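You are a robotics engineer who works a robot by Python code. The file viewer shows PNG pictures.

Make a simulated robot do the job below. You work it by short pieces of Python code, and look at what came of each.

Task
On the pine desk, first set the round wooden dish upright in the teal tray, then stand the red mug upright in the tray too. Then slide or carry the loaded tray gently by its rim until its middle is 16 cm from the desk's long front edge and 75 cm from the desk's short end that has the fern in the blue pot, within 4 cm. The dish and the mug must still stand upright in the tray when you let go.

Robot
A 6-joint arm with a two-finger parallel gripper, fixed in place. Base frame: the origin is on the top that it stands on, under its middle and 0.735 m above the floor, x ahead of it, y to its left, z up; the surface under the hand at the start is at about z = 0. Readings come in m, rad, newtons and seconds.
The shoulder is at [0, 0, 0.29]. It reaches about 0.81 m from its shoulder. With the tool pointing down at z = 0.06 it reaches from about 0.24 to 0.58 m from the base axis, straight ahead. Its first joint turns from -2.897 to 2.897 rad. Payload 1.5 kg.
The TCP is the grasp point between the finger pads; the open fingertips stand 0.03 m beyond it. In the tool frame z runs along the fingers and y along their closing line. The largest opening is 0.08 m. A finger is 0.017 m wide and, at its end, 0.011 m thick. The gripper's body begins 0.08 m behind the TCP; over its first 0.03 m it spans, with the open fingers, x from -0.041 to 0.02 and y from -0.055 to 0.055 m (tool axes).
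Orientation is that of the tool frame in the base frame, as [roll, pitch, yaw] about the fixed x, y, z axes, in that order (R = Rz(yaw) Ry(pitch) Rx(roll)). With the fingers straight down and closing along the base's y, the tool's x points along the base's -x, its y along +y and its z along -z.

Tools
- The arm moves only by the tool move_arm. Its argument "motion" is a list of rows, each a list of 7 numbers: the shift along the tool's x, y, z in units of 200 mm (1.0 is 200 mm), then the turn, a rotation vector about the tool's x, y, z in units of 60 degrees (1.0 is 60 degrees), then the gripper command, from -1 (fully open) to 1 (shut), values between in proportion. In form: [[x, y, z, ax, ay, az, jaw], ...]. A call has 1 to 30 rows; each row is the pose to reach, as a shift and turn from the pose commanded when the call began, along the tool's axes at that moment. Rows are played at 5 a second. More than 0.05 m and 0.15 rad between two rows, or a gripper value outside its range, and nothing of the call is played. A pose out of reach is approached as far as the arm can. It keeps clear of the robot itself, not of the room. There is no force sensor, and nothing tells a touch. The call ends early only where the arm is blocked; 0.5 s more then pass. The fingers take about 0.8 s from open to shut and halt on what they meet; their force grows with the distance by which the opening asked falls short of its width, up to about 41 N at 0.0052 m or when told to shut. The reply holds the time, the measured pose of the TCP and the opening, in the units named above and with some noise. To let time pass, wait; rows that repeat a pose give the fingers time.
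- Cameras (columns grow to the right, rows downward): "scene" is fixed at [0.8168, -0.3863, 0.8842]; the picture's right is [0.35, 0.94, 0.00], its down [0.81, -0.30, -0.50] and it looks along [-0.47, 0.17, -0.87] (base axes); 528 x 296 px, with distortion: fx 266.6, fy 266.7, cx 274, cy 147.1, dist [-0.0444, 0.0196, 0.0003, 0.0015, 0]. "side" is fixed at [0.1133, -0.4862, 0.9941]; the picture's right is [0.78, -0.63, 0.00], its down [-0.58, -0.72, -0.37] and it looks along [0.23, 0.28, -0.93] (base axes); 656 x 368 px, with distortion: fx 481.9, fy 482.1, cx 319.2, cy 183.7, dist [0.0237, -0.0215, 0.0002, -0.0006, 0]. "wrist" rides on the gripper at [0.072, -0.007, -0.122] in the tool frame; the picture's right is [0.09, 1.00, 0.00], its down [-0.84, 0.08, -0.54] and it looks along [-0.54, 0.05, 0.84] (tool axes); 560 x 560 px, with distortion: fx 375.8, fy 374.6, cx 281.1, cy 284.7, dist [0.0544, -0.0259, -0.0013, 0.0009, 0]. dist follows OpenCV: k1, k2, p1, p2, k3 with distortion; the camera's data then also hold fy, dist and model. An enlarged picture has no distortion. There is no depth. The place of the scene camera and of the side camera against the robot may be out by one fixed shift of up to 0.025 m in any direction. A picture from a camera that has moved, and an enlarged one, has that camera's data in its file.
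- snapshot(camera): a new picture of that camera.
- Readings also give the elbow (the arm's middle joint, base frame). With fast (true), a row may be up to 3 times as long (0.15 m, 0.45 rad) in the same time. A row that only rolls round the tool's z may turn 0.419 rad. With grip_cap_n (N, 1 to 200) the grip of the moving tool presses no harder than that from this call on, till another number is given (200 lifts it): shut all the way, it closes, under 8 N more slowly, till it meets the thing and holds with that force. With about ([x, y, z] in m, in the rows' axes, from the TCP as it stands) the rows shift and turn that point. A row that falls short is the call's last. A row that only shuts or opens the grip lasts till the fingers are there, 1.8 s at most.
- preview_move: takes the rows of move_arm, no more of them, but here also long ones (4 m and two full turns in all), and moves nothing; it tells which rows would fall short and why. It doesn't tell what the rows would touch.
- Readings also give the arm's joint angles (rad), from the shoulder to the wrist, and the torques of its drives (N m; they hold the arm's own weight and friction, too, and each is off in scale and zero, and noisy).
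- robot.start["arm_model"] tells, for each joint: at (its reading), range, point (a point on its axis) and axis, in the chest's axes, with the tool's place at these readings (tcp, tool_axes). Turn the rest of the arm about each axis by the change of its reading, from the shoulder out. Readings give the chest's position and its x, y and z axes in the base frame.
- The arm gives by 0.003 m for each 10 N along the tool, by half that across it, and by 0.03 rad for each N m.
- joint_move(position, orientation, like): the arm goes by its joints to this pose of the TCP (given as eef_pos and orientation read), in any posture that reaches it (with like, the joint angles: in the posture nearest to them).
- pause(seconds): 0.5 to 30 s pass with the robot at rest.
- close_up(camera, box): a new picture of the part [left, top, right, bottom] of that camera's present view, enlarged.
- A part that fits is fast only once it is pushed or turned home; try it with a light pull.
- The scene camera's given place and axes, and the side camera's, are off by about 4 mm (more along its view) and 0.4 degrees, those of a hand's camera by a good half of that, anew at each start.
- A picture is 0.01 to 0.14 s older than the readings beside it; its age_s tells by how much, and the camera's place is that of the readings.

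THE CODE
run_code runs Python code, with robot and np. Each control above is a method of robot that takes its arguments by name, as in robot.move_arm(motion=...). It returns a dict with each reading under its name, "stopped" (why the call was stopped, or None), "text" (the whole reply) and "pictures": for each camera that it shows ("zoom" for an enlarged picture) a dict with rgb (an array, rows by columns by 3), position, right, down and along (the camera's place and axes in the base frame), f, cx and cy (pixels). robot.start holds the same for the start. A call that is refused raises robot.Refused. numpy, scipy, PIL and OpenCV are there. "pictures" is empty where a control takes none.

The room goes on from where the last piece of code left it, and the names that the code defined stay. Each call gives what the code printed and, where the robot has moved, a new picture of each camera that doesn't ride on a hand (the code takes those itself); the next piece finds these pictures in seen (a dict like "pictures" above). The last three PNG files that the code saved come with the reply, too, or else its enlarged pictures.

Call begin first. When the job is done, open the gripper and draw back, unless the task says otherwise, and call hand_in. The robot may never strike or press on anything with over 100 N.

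Request:
begin()

```text
The code runs in /workdir/runs/start0.
time: 0.0
eef_pos: [0.4179, -0.0294, 0.3198]
orientation: [-3.141, 0.004, 3.142]
width: 0.08
joint angles: [0.072, 0.374, 0.0, 1.353, -0.515, 1.695, -0.586]
joint torques: [-0.64, -8.59, 0.1, -4.38, -0.03, 0.09, -0.09]
elbow: [0.1369, -0.0096, 0.5604]
chest position: [-0.0, 0.0002, 0.2891]
chest axes: [[1.0, 0.0004, 0.0], [-0.0004, 1.0, 0.0], [0.0, 0.0, 1.0]]
at 0 s; pictures: scene, side
```

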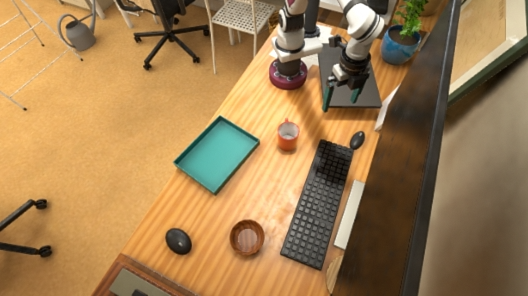

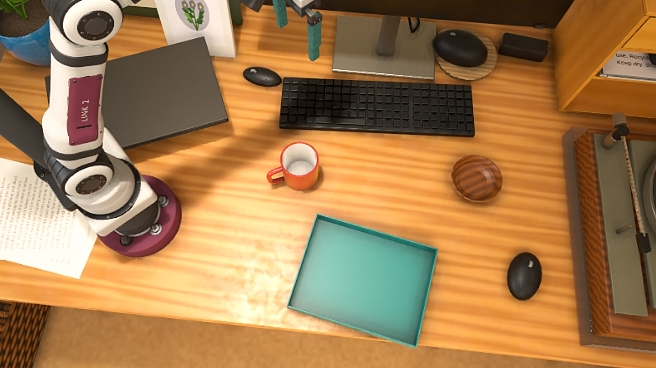

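```python
import cv2, json
from PIL import Image
print(robot.start.keys())
print(robot.start['arm_model'])
print(robot.start['text'])
for k,v in robot.start['pictures'].items():
    print(k,{a:b for a,b in v.items() if a!='rgb'})
def save(p,name,scale=1):
    im=Image.fromarray(p['rgb'] if isinstance(p,dict) else p)
    if scale!=1: im=im.resize((int(im.width*scale),int(im.height*scale)),Image.LANCZOS)
    im.save(name)
r=robot.snapshot(camera='wrist'); w0=r['pictures']['wrist']; print({a:b for a,b in w0.items() if a!='rgb'})
save(w0,'w.png',1.5)
save(robot.start['pictures']['scene'],'sc.png',2.5)
save(robot.start['pictures']['side'],'sd.png',2)
```

```text
dict_keys(['stopped', 'text', 'time', 'eef_pos', 'orientation', 'width', 'joint angles', 'joint torques', 'elbow', 'chest position', 'chest axes', 'pictures', 'arm_model'])
{'at': [0.07103, 0.37298, 0.0, 1.3528, -0.51487, 1.69506, -0.58695], 'range': [[-2.86234, 2.86234], [-1.46608, 2.05949], [0.0, 0.0], [0.03491, 2.56563], [-2.86234, 2.86234], [-2.86234, 2.86234], [-3.00197, 3.00197]], 'point': [[0.0, 0.0, -0.1], [0.0, 0.0, 0.0], [0.0327, -0.0023, 0.0838], [0.1369, -0.0098, 0.2685], [0.2298, -0.0164, 0.2843], [0.4175, -0.0297, 0.2549], [0.4177, -0.0297, 0.1849]], 'axis': [[0.0, 0.0, -1.0], [0.071, 0.9975, 0.0], [0.0, 0.0, 0.0], [0.071, 0.9975, 0.0], [0.9855, -0.0702, -0.1543], [0.4808, 0.7213, -0.4985], [0.0031, 0.0002, -1.0]], 'slides': [False, False, False, False, False, False, False], 'tcp': [0.4182, -0.0297, 0.0299], 'tool_axes': [[-1.0, -0.0004, -0.0031], [-0.0004, 1.0, 0.0002], [0.0031, 0.0002, -1.0]]}
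time: 0.0
eef_pos: [0.4179, -0.0294, 0.3198]
orientation: [-3.141, 0.004, 3.142]
width: 0.08
joint angles: [0.072, 0.374, 0.0, 1.353, -0.515, 1.695, -0.586]
joint torques: [-0.64, -8.59, 0.1, -4.38, -0.03, 0.09, -0.09]
elbow: [0.1369, -0.0096, 0.5604]
chest position: [-0.0, 0.0002, 0.2891]
chest axes: [[1.0, 0.0004, 0.0], [-0.0004, 1.0, 0.0], [0.0, 0.0, 1.0]]
scene {'position': array([ 0.8168, -0.3863,  0.8842]), 'right': array([0.3498, 0.9368, 0.    ]), 'down': array([ 0.812 , -0.3032, -0.4988]), 'along': array([-0.4673,  0.1745, -0.8667]), 'f': 266.6, 'cx': 274.0, 'cy': 147.1, 'fy': 266.7, 'dist': array([-0.0444,  0.0196,  0.0003,  0.0015,  0.    ]), 'model': 'radial', 'age_s': 0.031}
wrist {'position': array([ 0.3444, -0.0371,  0.4402]), 'right': array([-9.200e-02,  9.958e-01, -3.000e-04]), 'down': array([0.8353, 0.0774, 0.5444]), 'along': array([ 0.5421,  0.0498, -0.8388]), 'f': 375.8, 'cx': 281.1, 'cy': 284.7, 'fy': 374.6, 'dist': array([ 0.0544, -0.0259, -0.0013,  0.0009,  0.    ]), 'model': 'radial', 'age_s': 0.041}
side {'position': array([ 0.1133, -0.4862,  0.9941]), 'right': array([ 0.779, -0.627,  0.   ]), 'down': array([-0.5835, -0.725 , -0.3659]), 'along': array([ 0.2294,  0.285 , -0.9307]), 'f': 481.9, 'cx': 319.2, 'cy': 183.7, 'fy': 482.1, 'dist': array([ 0.0237, -0.0215,  0.0002, -0.0006,  0.    ]), 'model': 'radial', 'age_s': 0.033}
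{'position': array([ 0.3444, -0.0371,  0.4402]), 'right': array([-9.200e-02,  9.958e-01, -3.000e-04]), 'down': array([0.8353, 0.0774, 0.5444]), 'along': array([ 0.5421,  0.0498, -0.8388]), 'f': 375.8, 'cx': 281.1, 'cy': 284.7, 'fy': 374.6, 'dist': array([ 0.0544, -0.0259, -0.0013,  0.0009,  0.    ]), 'model': 'radial', 'age_s': 0.041}
at 0 s; pictures: w.png, sc.png, sd.png
```

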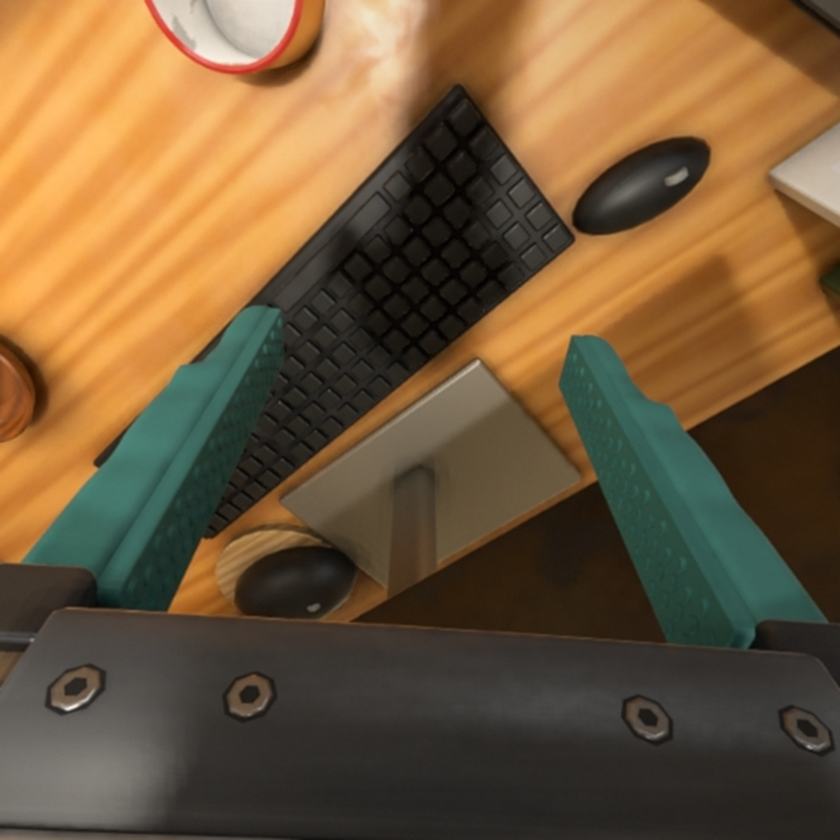

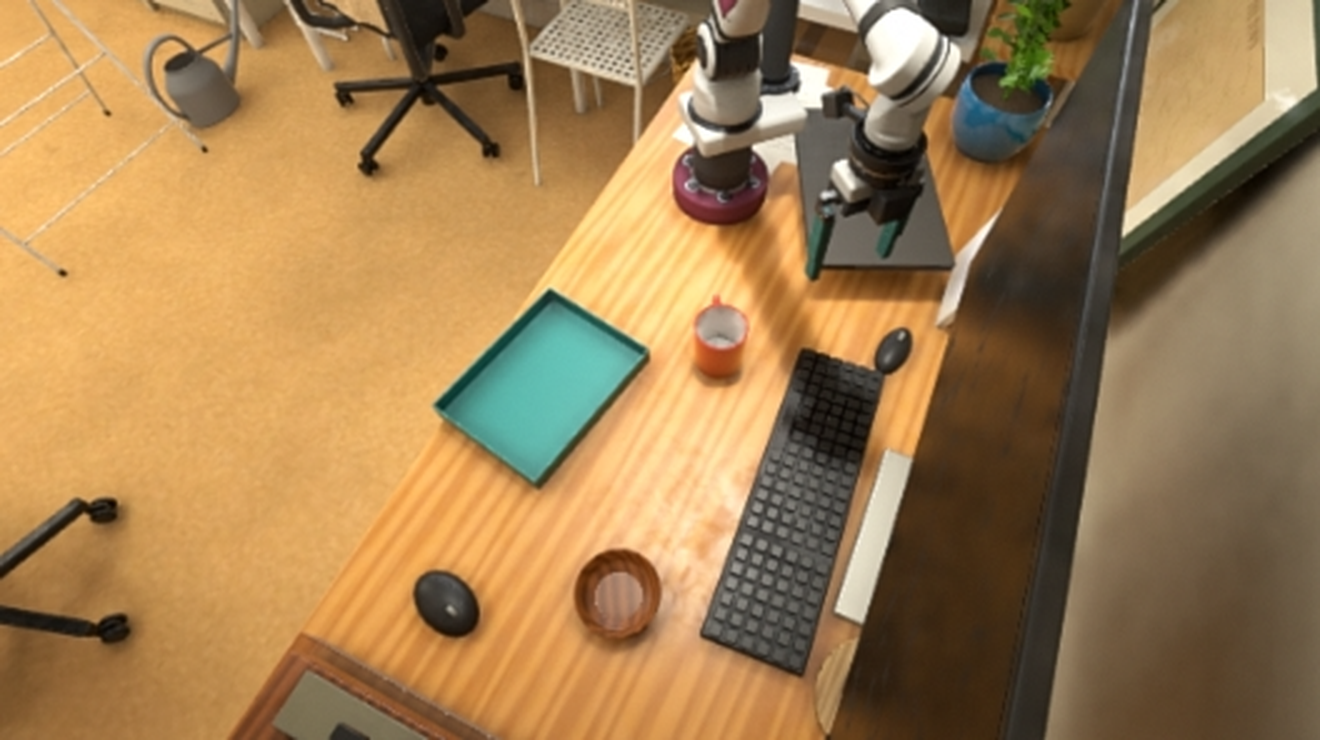

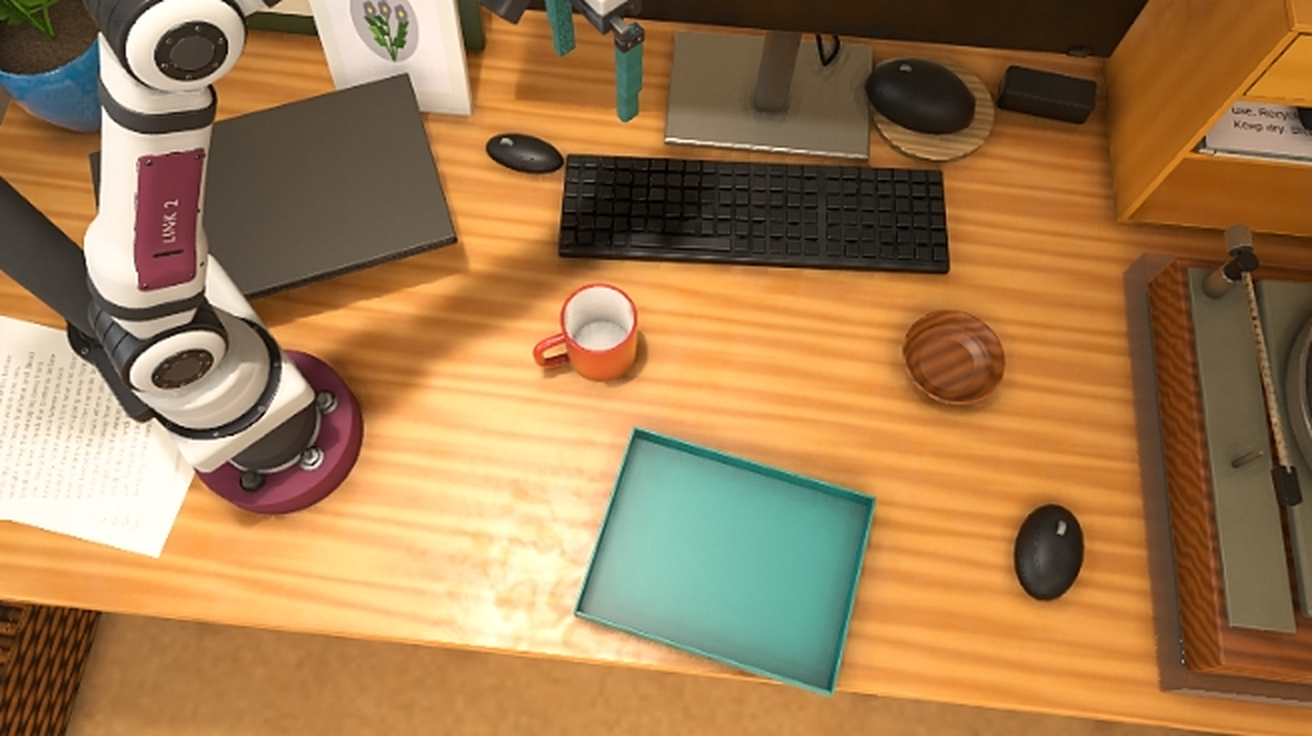

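```python
from scipy.spatial.transform import Rotation as Rot
def Kd(p):
    K=np.array([[p['f'],0,p['cx']],[0,p.get('fy',p['f']),p['cy']],[0,0,1.]])
    d=np.array(p.get('dist',np.zeros(5)),float)
    return K,d
def camR(p):
    R=np.array([p['right'],p['down'],p['along']],float).T
    U,_,Vt=np.linalg.svd(R); return U@Vt
def ray(p,uv):
    K,d=Kd(p)
    n=cv2.undistortPoints(np.array(uv,float).reshape(-1,1,2),K,d).reshape(-1,2)
    v=np.c_[n,np.ones(len(n))]@camR(p).T
    return v/np.linalg.norm(v,axis=1,keepdims=True)
def bp(p,uv,z=0):
    v=ray(p,uv); o=np.array(p['position'])
    t=(z-o[2])/v[:,2]
    return o+v*t[:,None]
def proj(p,P):
    K,d=Kd(p); P=np.array(P,float).reshape(-1,3)
    c=(P-np.array(p['position']))@camR(p)
    uv,_=cv2.projectPoints(c,np.zeros(3),np.zeros(3),K,d)
    return uv.reshape(-1,2)
def tri(obs):
    A=np.zeros((3,3));b=np.zeros(3)
    for p,uv in obs:
        v=ray(p,uv)[0];M=np.eye(3)-np.outer(v,v);A+=M;b+=M@np.array(p['position'])
    X=np.linalg.solve(A,b)
    return X,[np.round(proj(p,X)[0]-uv,1) for p,uv in obs]
np.set_printoptions(precision=4,suppress=True)
SC=robot.start['pictures']['scene'];SD=robot.start['pictures']['side']
s2=lambda u,v:((u+.5)/2.5-.5,(v+.5)/2.5-.5)
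d2=lambda u,v:((u+.5)/2-.5,(v+.5)/2-.5)
for a,b in [((551,290),(635,429)),((649,353),(875,498)),((538,484),(833,693)),((435,406),(576,613))]:
    pass
for a,b in [((551,290),(576,613)),((649,353),(635,429)),((538,484),(875,498)),((435,406),(833,693)),((720,325),(598,318)),((618,592),(954,355)),((803,349),(559,255)),((702,635),(949,271))]:
    print(tri([(SC,s2(*a)),(SD,d2(*b))]))
print('front edge side',bp(SD,[d2(0,600),d2(500,647),d2(1000,708),d2(1250,733)]))
print('front edge scene',bp(SC,[s2(305,630),s2(540,280),s2(690,68)]))
z1=robot.close_up(camera='scene',box=[255,0,455,112])['pictures']['zoom'];save(z1,'z1.png')
z2=robot.close_up(camera='side',box=[240,120,400,210])['pictures']['zoom'];save(z2,'z2.png')
z3=robot.close_up(camera='side',box=[410,135,550,215])['pictures']['zoom'];save(z3,'z3.png')
print(z1['rgb'].shape,{a:b for a,b in z1.items() if a!='rgb'})
```

```text
(array([ 0.143 , -0.3586,  0.0279]), [array([ 1.4, -0.7]), array([2.3, 2.3])])
(array([ 0.3064, -0.2481,  0.024 ]), [array([ 1.7, -1. ]), array([2.5, 2.5])])
(array([ 0.4519, -0.4586,  0.0251]), [array([ 1.6, -0.8]), array([2.4, 1.9])])
(array([ 0.2879, -0.5693,  0.0307]), [array([ 1.6, -0.6]), array([2.5, 2.1])])
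(array([ 0.3376, -0.1485,  0.092 ]), [array([ 1.7, -1.1]), array([2.4, 2.7])])
(array([ 0.6262, -0.3991,  0.0298]), [array([ 1.9, -1.1]), array([2.6, 2. ])])
(array([ 0.3727, -0.0221,  0.0058]), [array([ 1.1, -0.7]), array([1.4, 1.6])])
(array([ 0.7074, -0.3191,  0.0079]), [array([ 1.5, -0.9]), array([1.9, 1.5])])
front edge side [[-0.2992  0.0257  0.    ]
 [ 0.0644 -0.3272  0.    ]
 [ 0.4092 -0.6772  0.    ]
 [ 0.5796 -0.8428 -0.    ]]
front edge scene [[ 0.5292 -0.795   0.    ]
 [ 0.0961 -0.3761  0.    ]
 [-0.336   0.0532  0.    ]]
(296, 528, 3) {'position': array([ 0.8168, -0.3863,  0.8842]), 'right': array([0.3498, 0.9368, 0.    ]), 'down': array([ 0.812 , -0.3032, -0.4988]), 'along': array([-0.4673,  0.1745, -0.8667]), 'f': 685.9, 'cx': 51.3, 'cy': 386.6, 'age_s': 0.031}
at 0 s; pictures: z1.png, z2.png, z3.png
```

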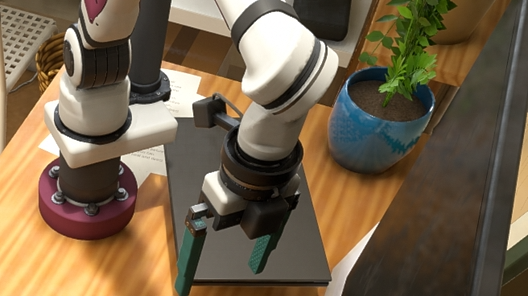

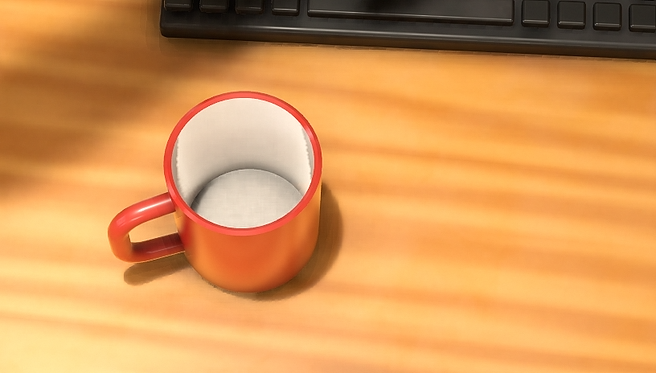

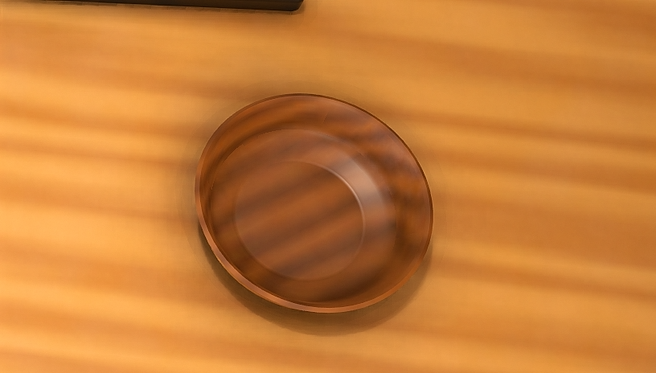

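```python
ang=np.arctan2(-0.703,0.711)
U=np.array([np.cos(ang),np.sin(ang),0]);V=np.array([-np.sin(ang),np.cos(ang),0])
def ortho(p,ur=(-0.7,1.0),vr=(-0.3,0.6),z=0,res=0.00125,grid=0.1):
    us=np.arange(ur[0],ur[1],res);vs=np.arange(vr[1],vr[0],-res)
    uu,vv=np.meshgrid(us,vs)
    P=uu.reshape(-1,1)*U+vv.reshape(-1,1)*V+np.array([0,0,z])
    c=(P-np.array(p['position']))@camR(p)
    K,d=Kd(p)
    x=c[:,0]/c[:,2];y=c[:,1]/c[:,2];r2=x*x+y*y
    k=1+d[0]*r2+d[1]*r2*r2
    xd=x*k+2*d[2]*x*y+d[3]*(r2+2*x*x);yd=y*k+d[2]*(r2+2*y*y)+2*d[3]*x*y
    mx=(K[0,0]*xd+K[0,2]);my=(K[1,1]*yd+K[1,2])
    bad=(c[:,2]<=0)|(r2>2.2);mx[bad]=-10
    im=cv2.remap(p['rgb'],mx.reshape(uu.shape).astype(np.float32),my.reshape(uu.shape).astype(np.float32),cv2.INTER_CUBIC)
    if grid:
        ov=im.copy()
        for u in np.arange(np.ceil(ur[0]/grid)*grid,ur[1],grid):
            X=int(round((u-ur[0])/res));cv2.line(ov,(X,0),(X,im.shape[0]),(0,0,255),1);cv2.putText(im,'%.2f'%u,(X+2,12),0,0.4,(255,255,255),1);cv2.putText(ov,'%.2f'%u,(X+2,12),0,0.4,(255,255,255),1)
        for v in np.arange(np.ceil(vr[0]/grid)*grid,vr[1],grid):
            Y=int(round((vr[1]-v)/res));cv2.line(ov,(0,Y),(im.shape[1],Y),(0,0,255),1);cv2.putText(im,'%.2f'%v,(2,Y-2),0,0.4,(255,255,255),1);cv2.putText(ov,'%.2f'%v,(2,Y-2),0,0.4,(255,255,255),1)
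        im=cv2.addWeighted(im,0.6,ov,0.4,0)
    return im
save(ortho(SC),'o1.png');save(ortho(SD),'o2.png')
z1=robot.close_up(camera='scene',box=[260,0,350,50])['pictures']['zoom'];save(z1,'z1.png',2)
```

```text
at 0 s; pictures: o1.png, o2.png, z1.png
```

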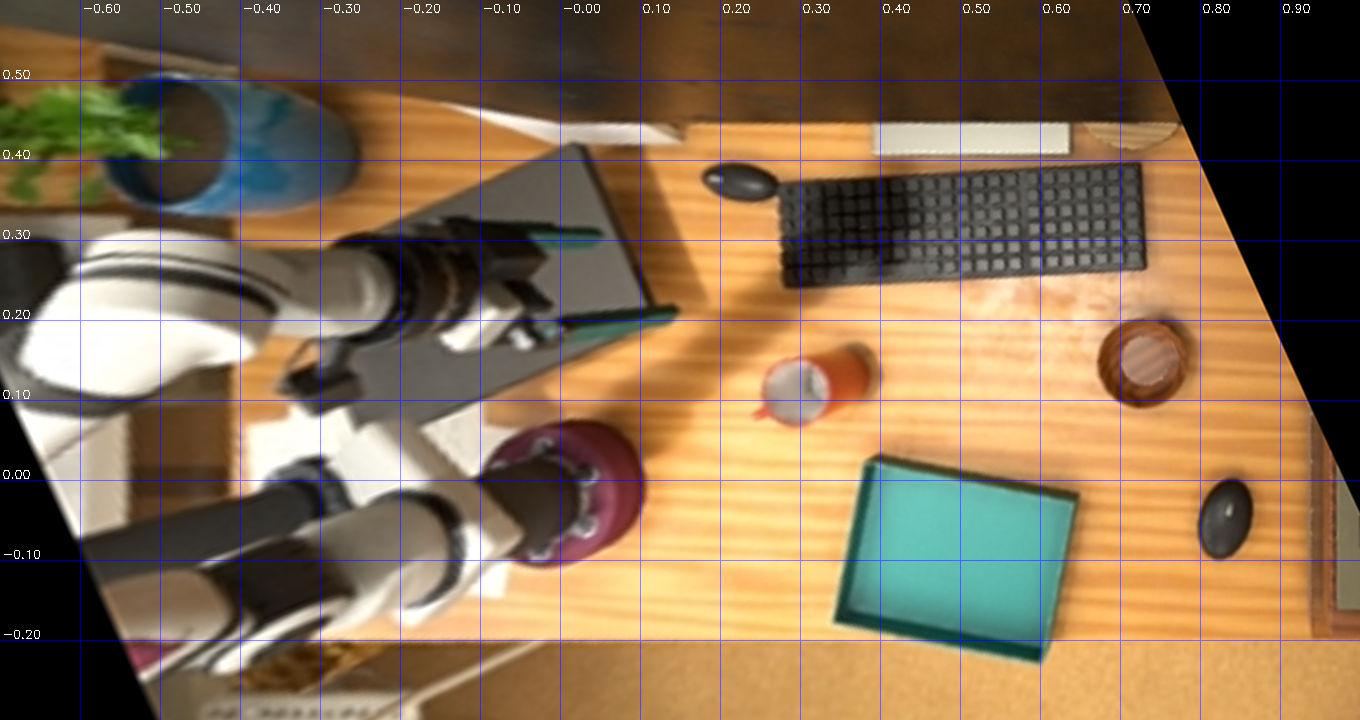

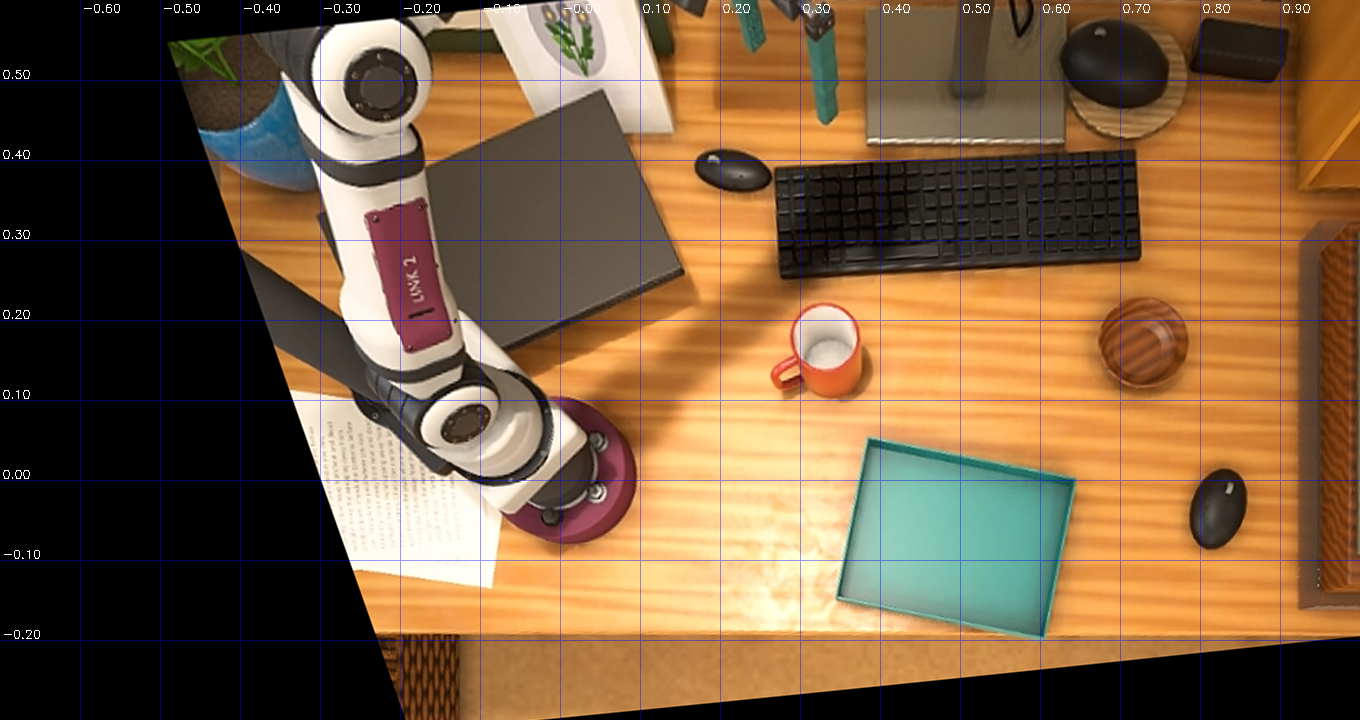

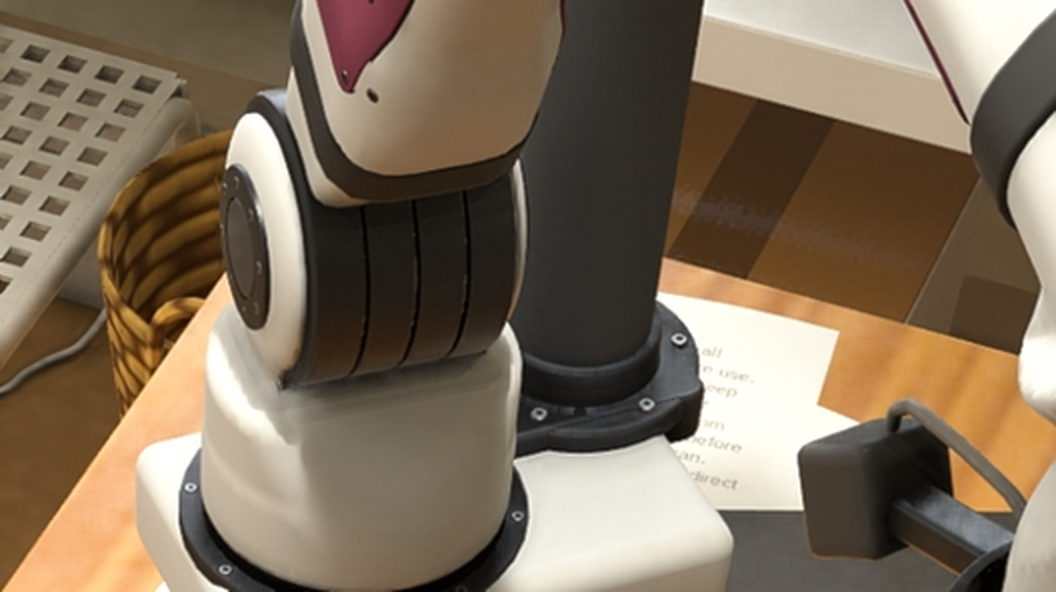

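```python
from scipy.spatial.transform import Slerp
R0=np.diag([-1.,1,-1])
def ori(az,tilt=0,roll=0):
    return (Rot.from_euler('z',az,degrees=True)*Rot.from_euler('y',-tilt,degrees=True)).as_matrix()@R0@Rot.from_euler('z',roll,degrees=True).as_matrix()
def mpose(r): return np.array(r['eef_pos'],float),Rot.from_euler('xyz',r['orientation']).as_matrix()
S={'p':mpose(robot.start)[0],'R':mpose(robot.start)[1],'jaw':-1.,'last':robot.start}
def jaw_of(w): return float(np.clip(1-2*w/0.08,-1,1))
def rows_to(p,R,jaw,step,astep,p0=None,Rs=None,ease=True):
    p0=S['p'];Rs=S['R']
    dp=Rs.T@(np.array(p)-p0);rv=Rot.from_matrix(Rs.T@R).as_rotvec()
    n=int(max(1,np.ceil(max(np.linalg.norm(dp)/step,np.linalg.norm(rv)/astep))))
    if ease and n>2:
        n2=n+2; w=np.ones(n2); w[0]=w[-1]=0.3; w[1]=w[-2]=0.7
        ts=np.cumsum(w)/w.sum()
    else: ts=np.arange(1,n+1)/n
    return dp,rv,ts
def report(r):
    p,R=mpose(r)
    print('t %.1f'%r['time'],'pos',p,'err mm',np.round((p-S['p'])*1000,1),'aerr',np.round(np.degrees(Rot.from_matrix(R@S['R'].T).as_rotvec()),2),'w',r['width'],'q',np.round(r['joint angles'],2),'stop',r['stopped'])
def goto(p=None,R=None,jaw=None,step=0.03,astep=0.1,quiet=False,**kw):
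    p=S['p'].copy() if p is None else np.array(p,float);R=S['R'].copy() if R is None else R
    jaw=S['jaw'] if jaw is None else jaw
    p0,Rs=S['p'].copy(),S['R'].copy()
    dp,rv,ts=rows_to(p,R,jaw,step,astep)
    poses=[(p0+Rs@dp*t,Rs@Rot.from_rotvec(rv*t).as_matrix()) for t in ts]
    for i in range(0,len(poses),30):
        ch=poses[i:i+30]
        rows=[list(S['R'].T@(a-S['p'])/0.2)+list(Rot.from_matrix(S['R'].T@b).as_rotvec()/np.radians(60))+[jaw] for a,b in ch]
        r=robot.move_arm(motion=[[float(x) for x in row] for row in rows],**kw)
        S['p'],S['R']=ch[-1];S['jaw']=jaw;S['last']=r
        if r['stopped']:
            print('STOPPED',r['text']);report(r);S['p'],S['R']=mpose(r);return r
    if not quiet: report(r)
    return r
def prev(p,R,n=12):
    dp=S['R'].T@(np.array(p)-S['p']);rv=Rot.from_matrix(S['R'].T@R).as_rotvec()
    rows=[[float(x) for x in list(dp*t/0.2)+list(rv*t/np.radians(60))+[S['jaw']]] for t in np.arange(1,n+1)/n]
    return robot.preview_move(motion=rows)['text']
def snap(name=None,cam='wrist',scale=1.5):
    p=robot.snapshot(camera=cam)['pictures'][cam]
    if name: save(p,name,scale)
    return p
def uv(P): P=np.array(P); return np.stack([P@U,P@V],-1)
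def xy(u,v,z=0): return u*U+v*V+np.array([0,0,z])
print(prev([0.28,-0.33,0.33],ori(-50)))
```

```text
every row is in reach
at 0 s; pictures: scene, side
```

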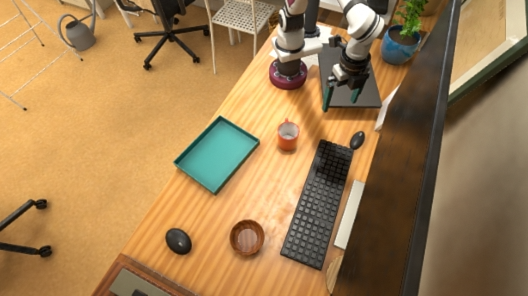

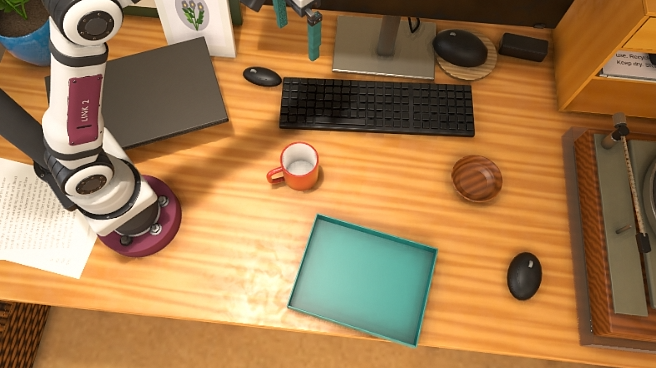

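```python
goto([0.33,-0.14,0.30],ori(-23))
W1=snap('w1.png')
goto([0.25,-0.34,0.30],ori(-54))
W2=snap('w2.png')
```

```text
t 1.9 pos [ 0.3298 -0.141   0.3013] err mm [-0.2 -1.   1.3] aerr [-0.01 -0.12  0.05] w 0.08 q [ 0.4   0.18  0.    1.7  -0.44  1.51 -0.44] stop None
t 4.4 pos [ 0.2513 -0.3401  0.3017] err mm [ 1.3 -0.1  1.7] aerr [-0.02  0.03  0.05] w 0.08 q [ 0.94  0.39  0.    1.39 -0.48  1.62 -0.48] stop None
at 4 s; pictures: scene, side, w1.png, w2.png
```

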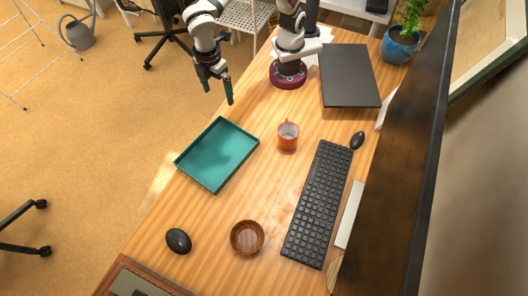

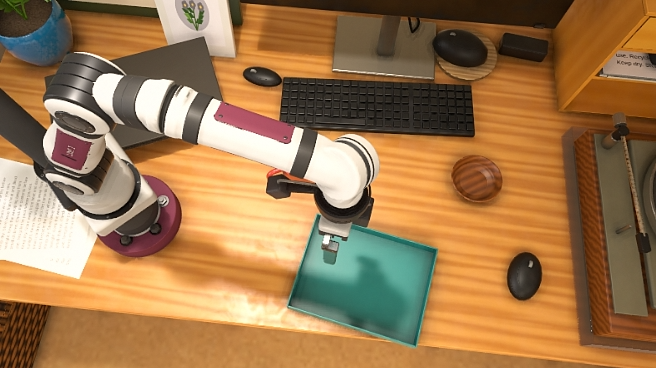

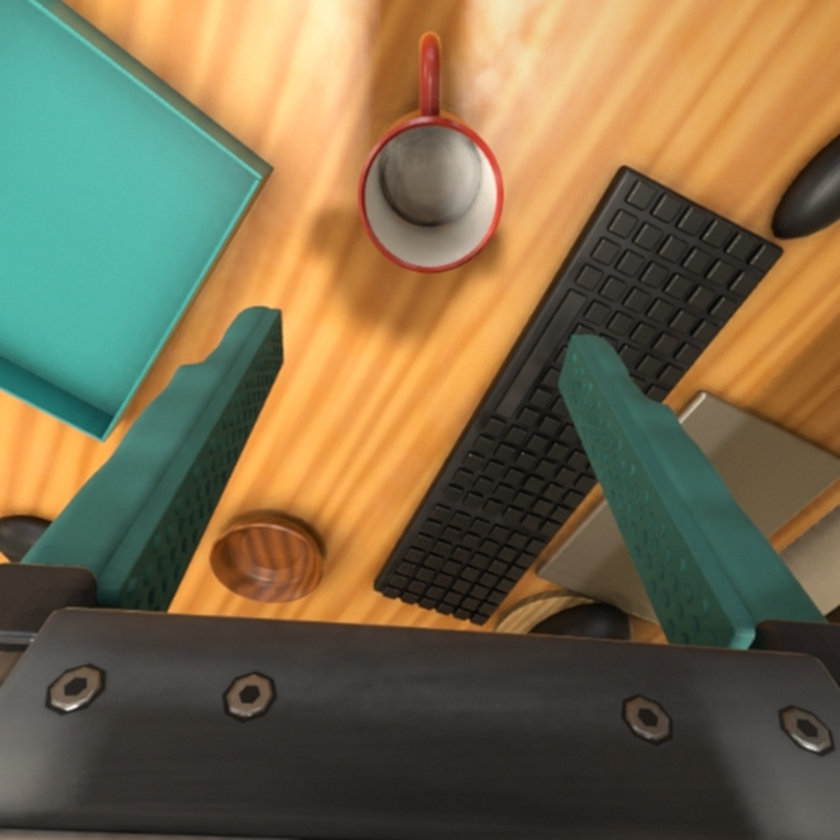

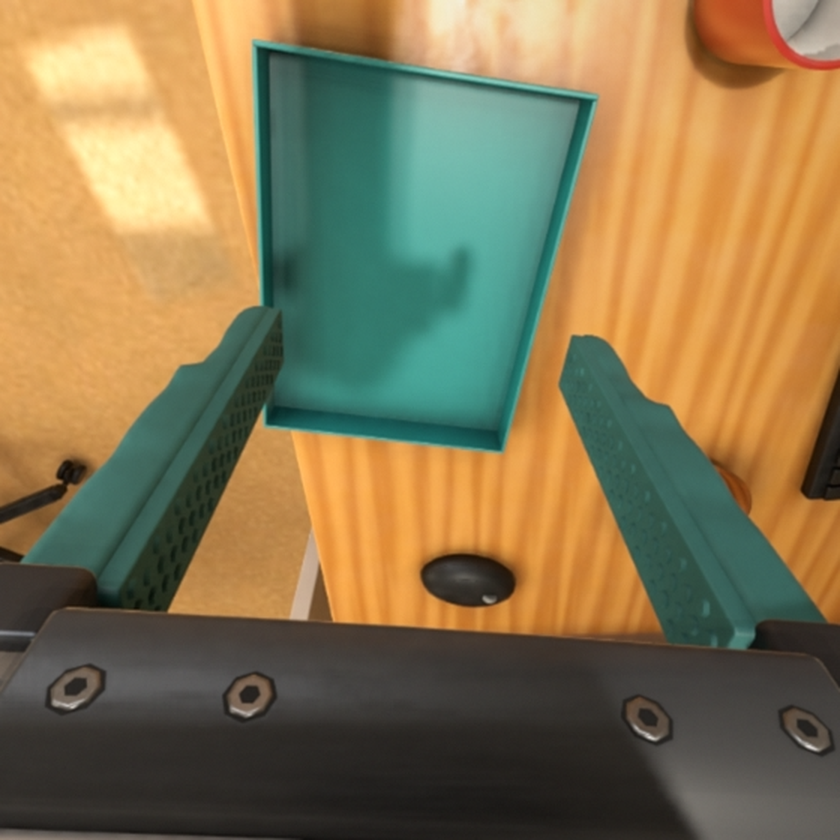

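```python
def pol(r,az,z): return np.array([r*np.cos(np.radians(az)),r*np.sin(np.radians(az)),z])
print(prev(pol(0.58,-32.5,0.2),ori(-32.5,15)))
goto(pol(0.58,-32.5,0.2),ori(-32.5,15))
W3=snap('w1.png')
print(prev(pol(0.6,-32.5,0.075),ori(-32.5,35)))
```

```text
every row is in reach
t 7.0 pos [ 0.4891 -0.3113  0.1991] err mm [-0.1  0.3 -0.9] aerr [0.19 0.14 0.06] w 0.08 q [ 0.57  0.85  0.    1.   -0.33  1.21 -0.34] stop None
every row is in reach
at 7 s; pictures: scene, side, w1.png
```

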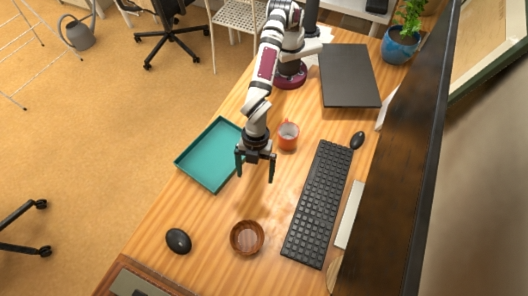

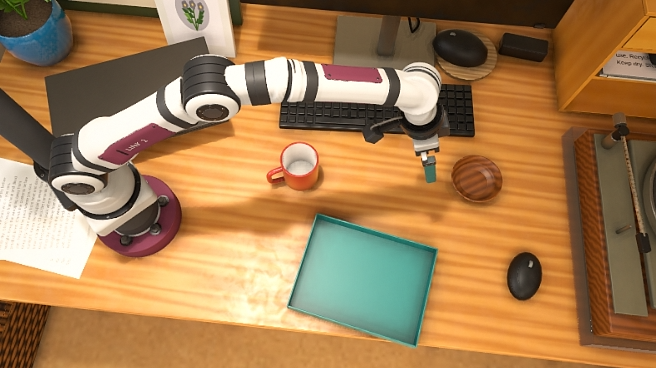

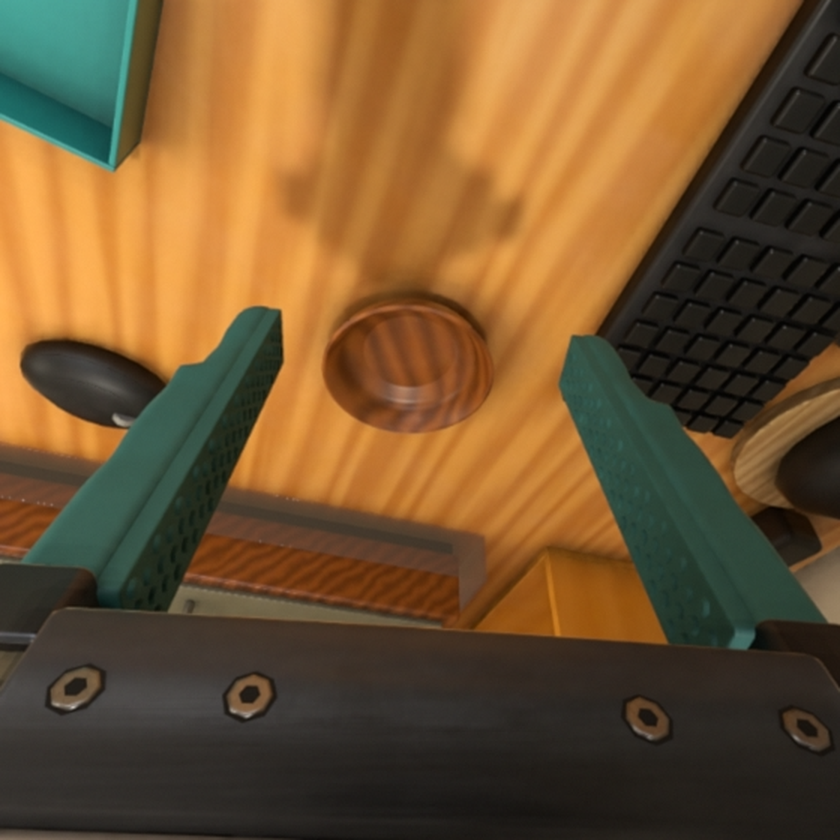

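```python
Z3=robot.close_up(camera='wrist',box=[192,160,352,320])['pictures']['zoom'];save(Z3,'z3.png',1.5)
print(prev(pol(0.63,-33,0.08),ori(-33,45)))
goto(pol(0.63,-33,0.08),ori(-33,45))
W4=snap('w1.png')
c=proj(W4,[0.626,-0.399,0.02])[0];print(c)
Z4=robot.close_up(camera='wrist',box=[int(c[0]-100),int(c[1]-100),int(c[0]+100),int(c[1]+100)])['pictures']['zoom'];save(Z4,'z4.png',1.5)
```

```text
every row is in reach
t 9.0 pos [ 0.5282 -0.343   0.0798] err mm [-0.2  0.1 -0.2] aerr [0.1  0.03 0.09] w 0.08 q [ 0.58  0.98  0.    1.45 -0.01 -0.09  0.05] stop None
[283.7769 230.4938]
at 9 s; pictures: scene, side, z3.png, w1.png, z4.png
```

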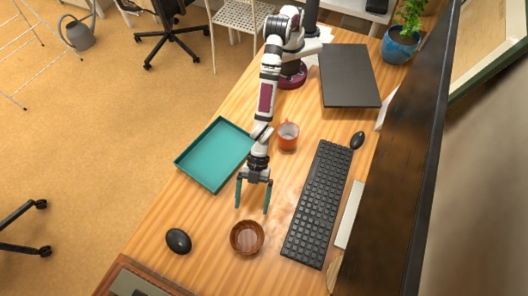

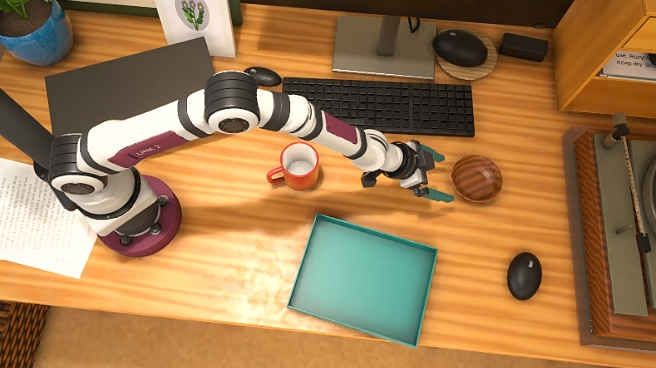

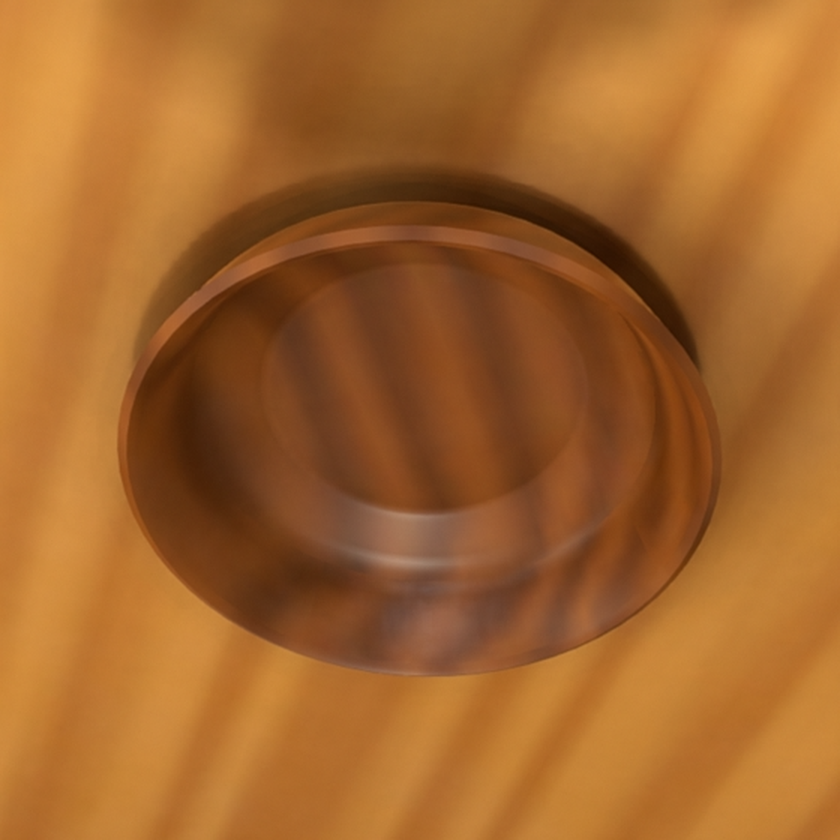

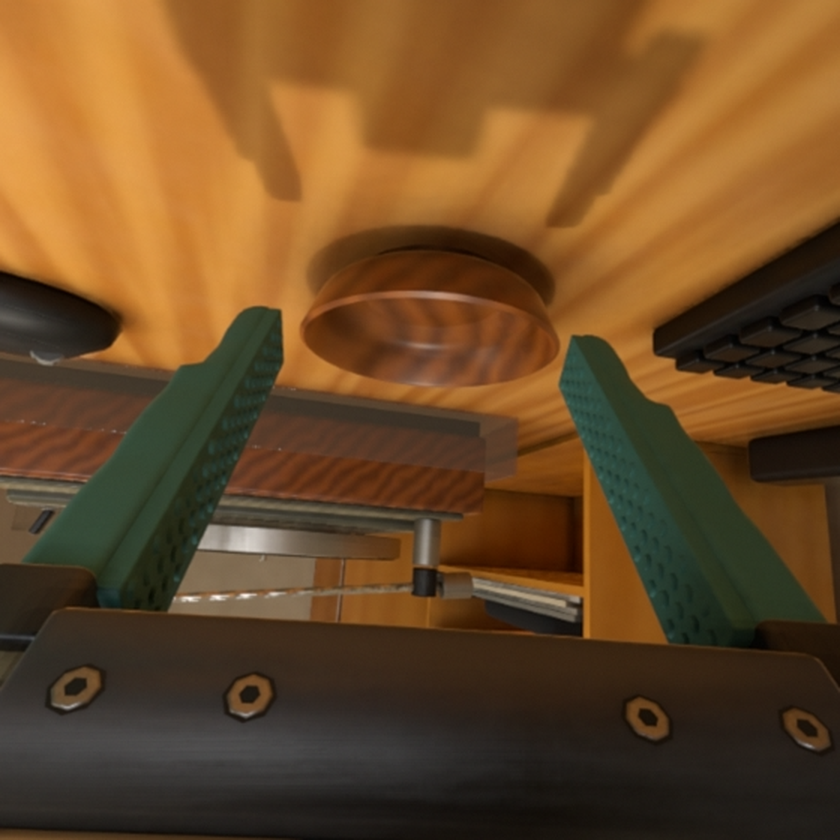

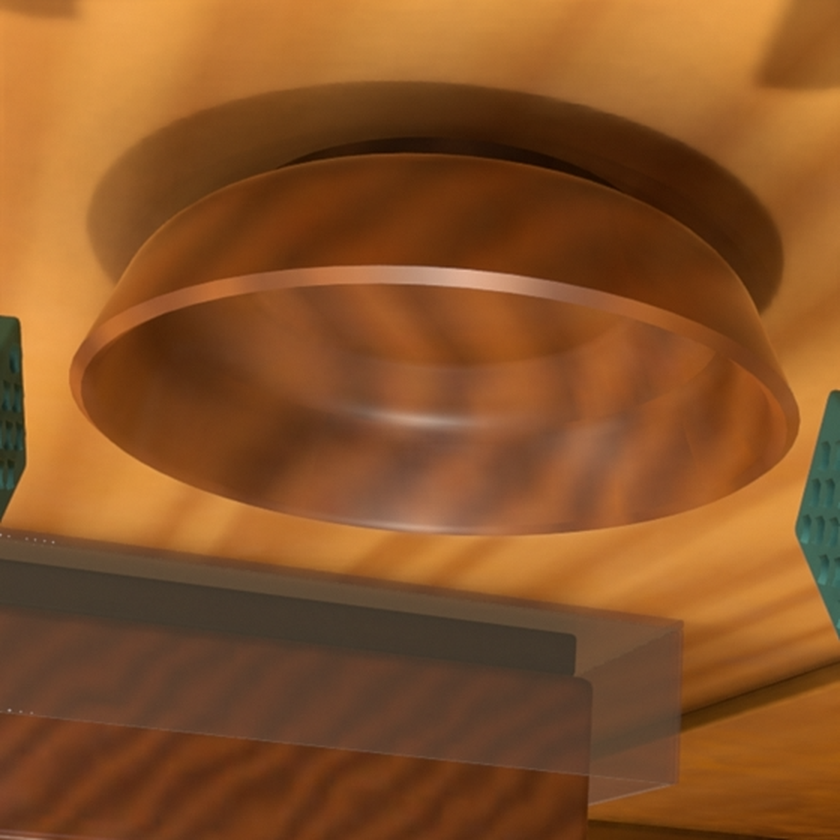

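```python
from scipy.optimize import least_squares
w15=lambda pts:(np.array(pts,float)+.5)/1.5-.5
def circ_res(x,obs):
    out=[]
    th=np.linspace(0,2*np.pi,1440)
    C=np.c_[x[0]+x[3]*np.cos(th),x[1]+x[3]*np.sin(th),np.full_like(th,x[2])]
    for p,pts in obs:
        b=bp(p,pts,x[2]); d=b[:,:2]-x[:2]; n=np.linalg.norm(d,axis=1)
        s=np.sign(n-x[3]); q=proj(p,C)
        dist=np.min(np.linalg.norm(q[None]-np.array(pts)[:,None],axis=2),axis=1)
        out+=list(s*dist/p['f']*400)
    return np.array(out)
def fitc(obs,x0,fix={}):
    free=[i for i in range(4) if i not in fix]
    def full(y):
        x=np.array(x0,float)
        for k,v in fix.items(): x[k]=v
        x[free]=y;return x
    r=least_squares(lambda y:circ_res(full(y),obs),np.array(x0,float)[free],diff_step=None,x_scale=0.01,jac='3-point')
    return full(r.x),np.round(np.sqrt(np.mean(r.fun**2)),2)
rim3=w15([(118,445),(720,450),(420,226),(430,676),(200,289),(640,297),(200,597),(640,603),(300,243),(540,244)])
rim4=w15([(69,375),(800,420),(400,265),(470,534),(200,287),(650,306),(200,490),(700,505)])
dish,e=fitc([(Z3,rim3),(Z4,rim4)],[0.626,-0.399,0.03,0.054]);print('rim',dish,e)
fx={0:dish[0],1:dish[1]}
print('shoulder',fitc([(Z3,w15([(420,201),(300,224),(540,224)])),(Z4,w15([(430,154),(300,165),(600,187),(200,202),(700,237)]))],[0,0,0.01,0.045],fx))
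print('inner ring',fitc([(Z3,w15([(420,566),(654,410),(600,512),(330,550)])),(Z4,w15([(430,422),(340,410),(600,414),(715,358)]))],[0,0,0.01,0.045],fx))
print('inner floor',fitc([(Z3,w15([(420,513),(262,385),(586,395),(420,262)])),(Z4,w15([(450,367),(560,357),(330,345)]))],[0,0,0.01,0.03],fx))
print('foot',fitc([(Z4,w15([(430,137),(330,147),(540,153)]))],[0,0,0.0,0.03],{**fx,2:0}))
# tray corners
T=[]
for o in [[(W2,w15((253,41)))],[(W1,w15((262,178))),(W2,w15((598,96)))],[(W1,w15((103,440))),(W2,w15((503,451))),(W3,w15((115,170)))]]:
    if len(o)>1: print(tri(o))
print(tri([(W1,w15((272,169)))]+[(W1,w15((272,169)))]) if 0 else bp(W1,w15((272,169)),0))
m1=w15([(359,197),(503,195),(430,272),(430,117),(380,142),(482,141),(380,250),(482,248)])
m2=w15([(763,5),(772,38),(800,63),(835,70)])
m0=w15([(146,3),(180,47),(240,74),(285,50),(303,5)])
mug,e=fitc([(W1,m1),(W2,m2),(w0,m0)],[0.337,-0.148,0.09,0.04]);print('mug',mug,e)
```

```text
rim [ 0.6107 -0.3885  0.0285  0.0552] 0.4
shoulder (array([ 0.6107, -0.3885,  0.0083,  0.0456]), np.float64(0.42))
inner ring (array([ 0.6107, -0.3885,  0.011 ,  0.0438]), np.float64(0.98))
inner floor (array([ 0.6107, -0.3885,  0.0054,  0.031 ]), np.float64(0.34))
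foot (array([ 0.6107, -0.3885,  0.    ,  0.036 ]), np.float64(0.16))
(array([ 0.2899, -0.2321,  0.0401]), [array([0.1, 1. ]), array([-0.4, -1. ])])
(array([ 0.4318, -0.4449,  0.0369]), [array([1.4, 1.5]), array([-0.9, -0.2]), array([-1.6, -1.8])])
[[ 0.2892 -0.2347  0.    ]]
mug [ 0.3227 -0.1341  0.0963  0.0389] 1.1
at 9 s; pictures: none, as the robot has not moved
```

```python
def zoomat(P,half=40,cam='wrist',base=None):
    base=base or robot.snapshot(camera=cam)['pictures'][cam]
    c=proj(base,P)[0];H,W=base['rgb'].shape[:2]
    hx=half;hy=int(round(half*H/W))
    l=int(np.clip(c[0]-hx,0,W-2*hx));t=int(np.clip(c[1]-hy,0,H-2*hy))
    return robot.close_up(camera=cam,box=[l,t,l+2*hx,t+2*hy])['pictures']['zoom']
def mosaic(ps,name,cols=2,size=None):
    ims=[p['rgb'] if isinstance(p,dict) else p for p in ps]
    while len(ims)%cols: ims.append(np.zeros_like(ims[0]))
    save(np.vstack([np.hstack(ims[i:i+cols]) for i in range(0,len(ims),cols)]),name)
TC=np.array([[0.127,-0.343,0.033],[0.290,-0.233,0.033],[0.434,-0.445,0.033],[0.271,-0.555,0.033]])
goto(pol(0.56,-33,0.22),ori(-33,15),quiet=True)
goto(pol(0.44,-54,0.27),ori(-54,-3))
WA=snap('w1.png')
ZA=[zoomat(P,48,base=WA) for P in TC];mosaic(ZA,'za.png')
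```

```text
t 13.4 pos [ 0.2582 -0.3561  0.2698] err mm [-0.4 -0.1 -0.2] aerr [ 0.09 -0.26  0.09] w 0.08 q [ 0.94  0.52  0.    1.31 -0.49  1.64 -0.49] stop None
at 13 s; pictures: scene, side, w1.png, za.png
```

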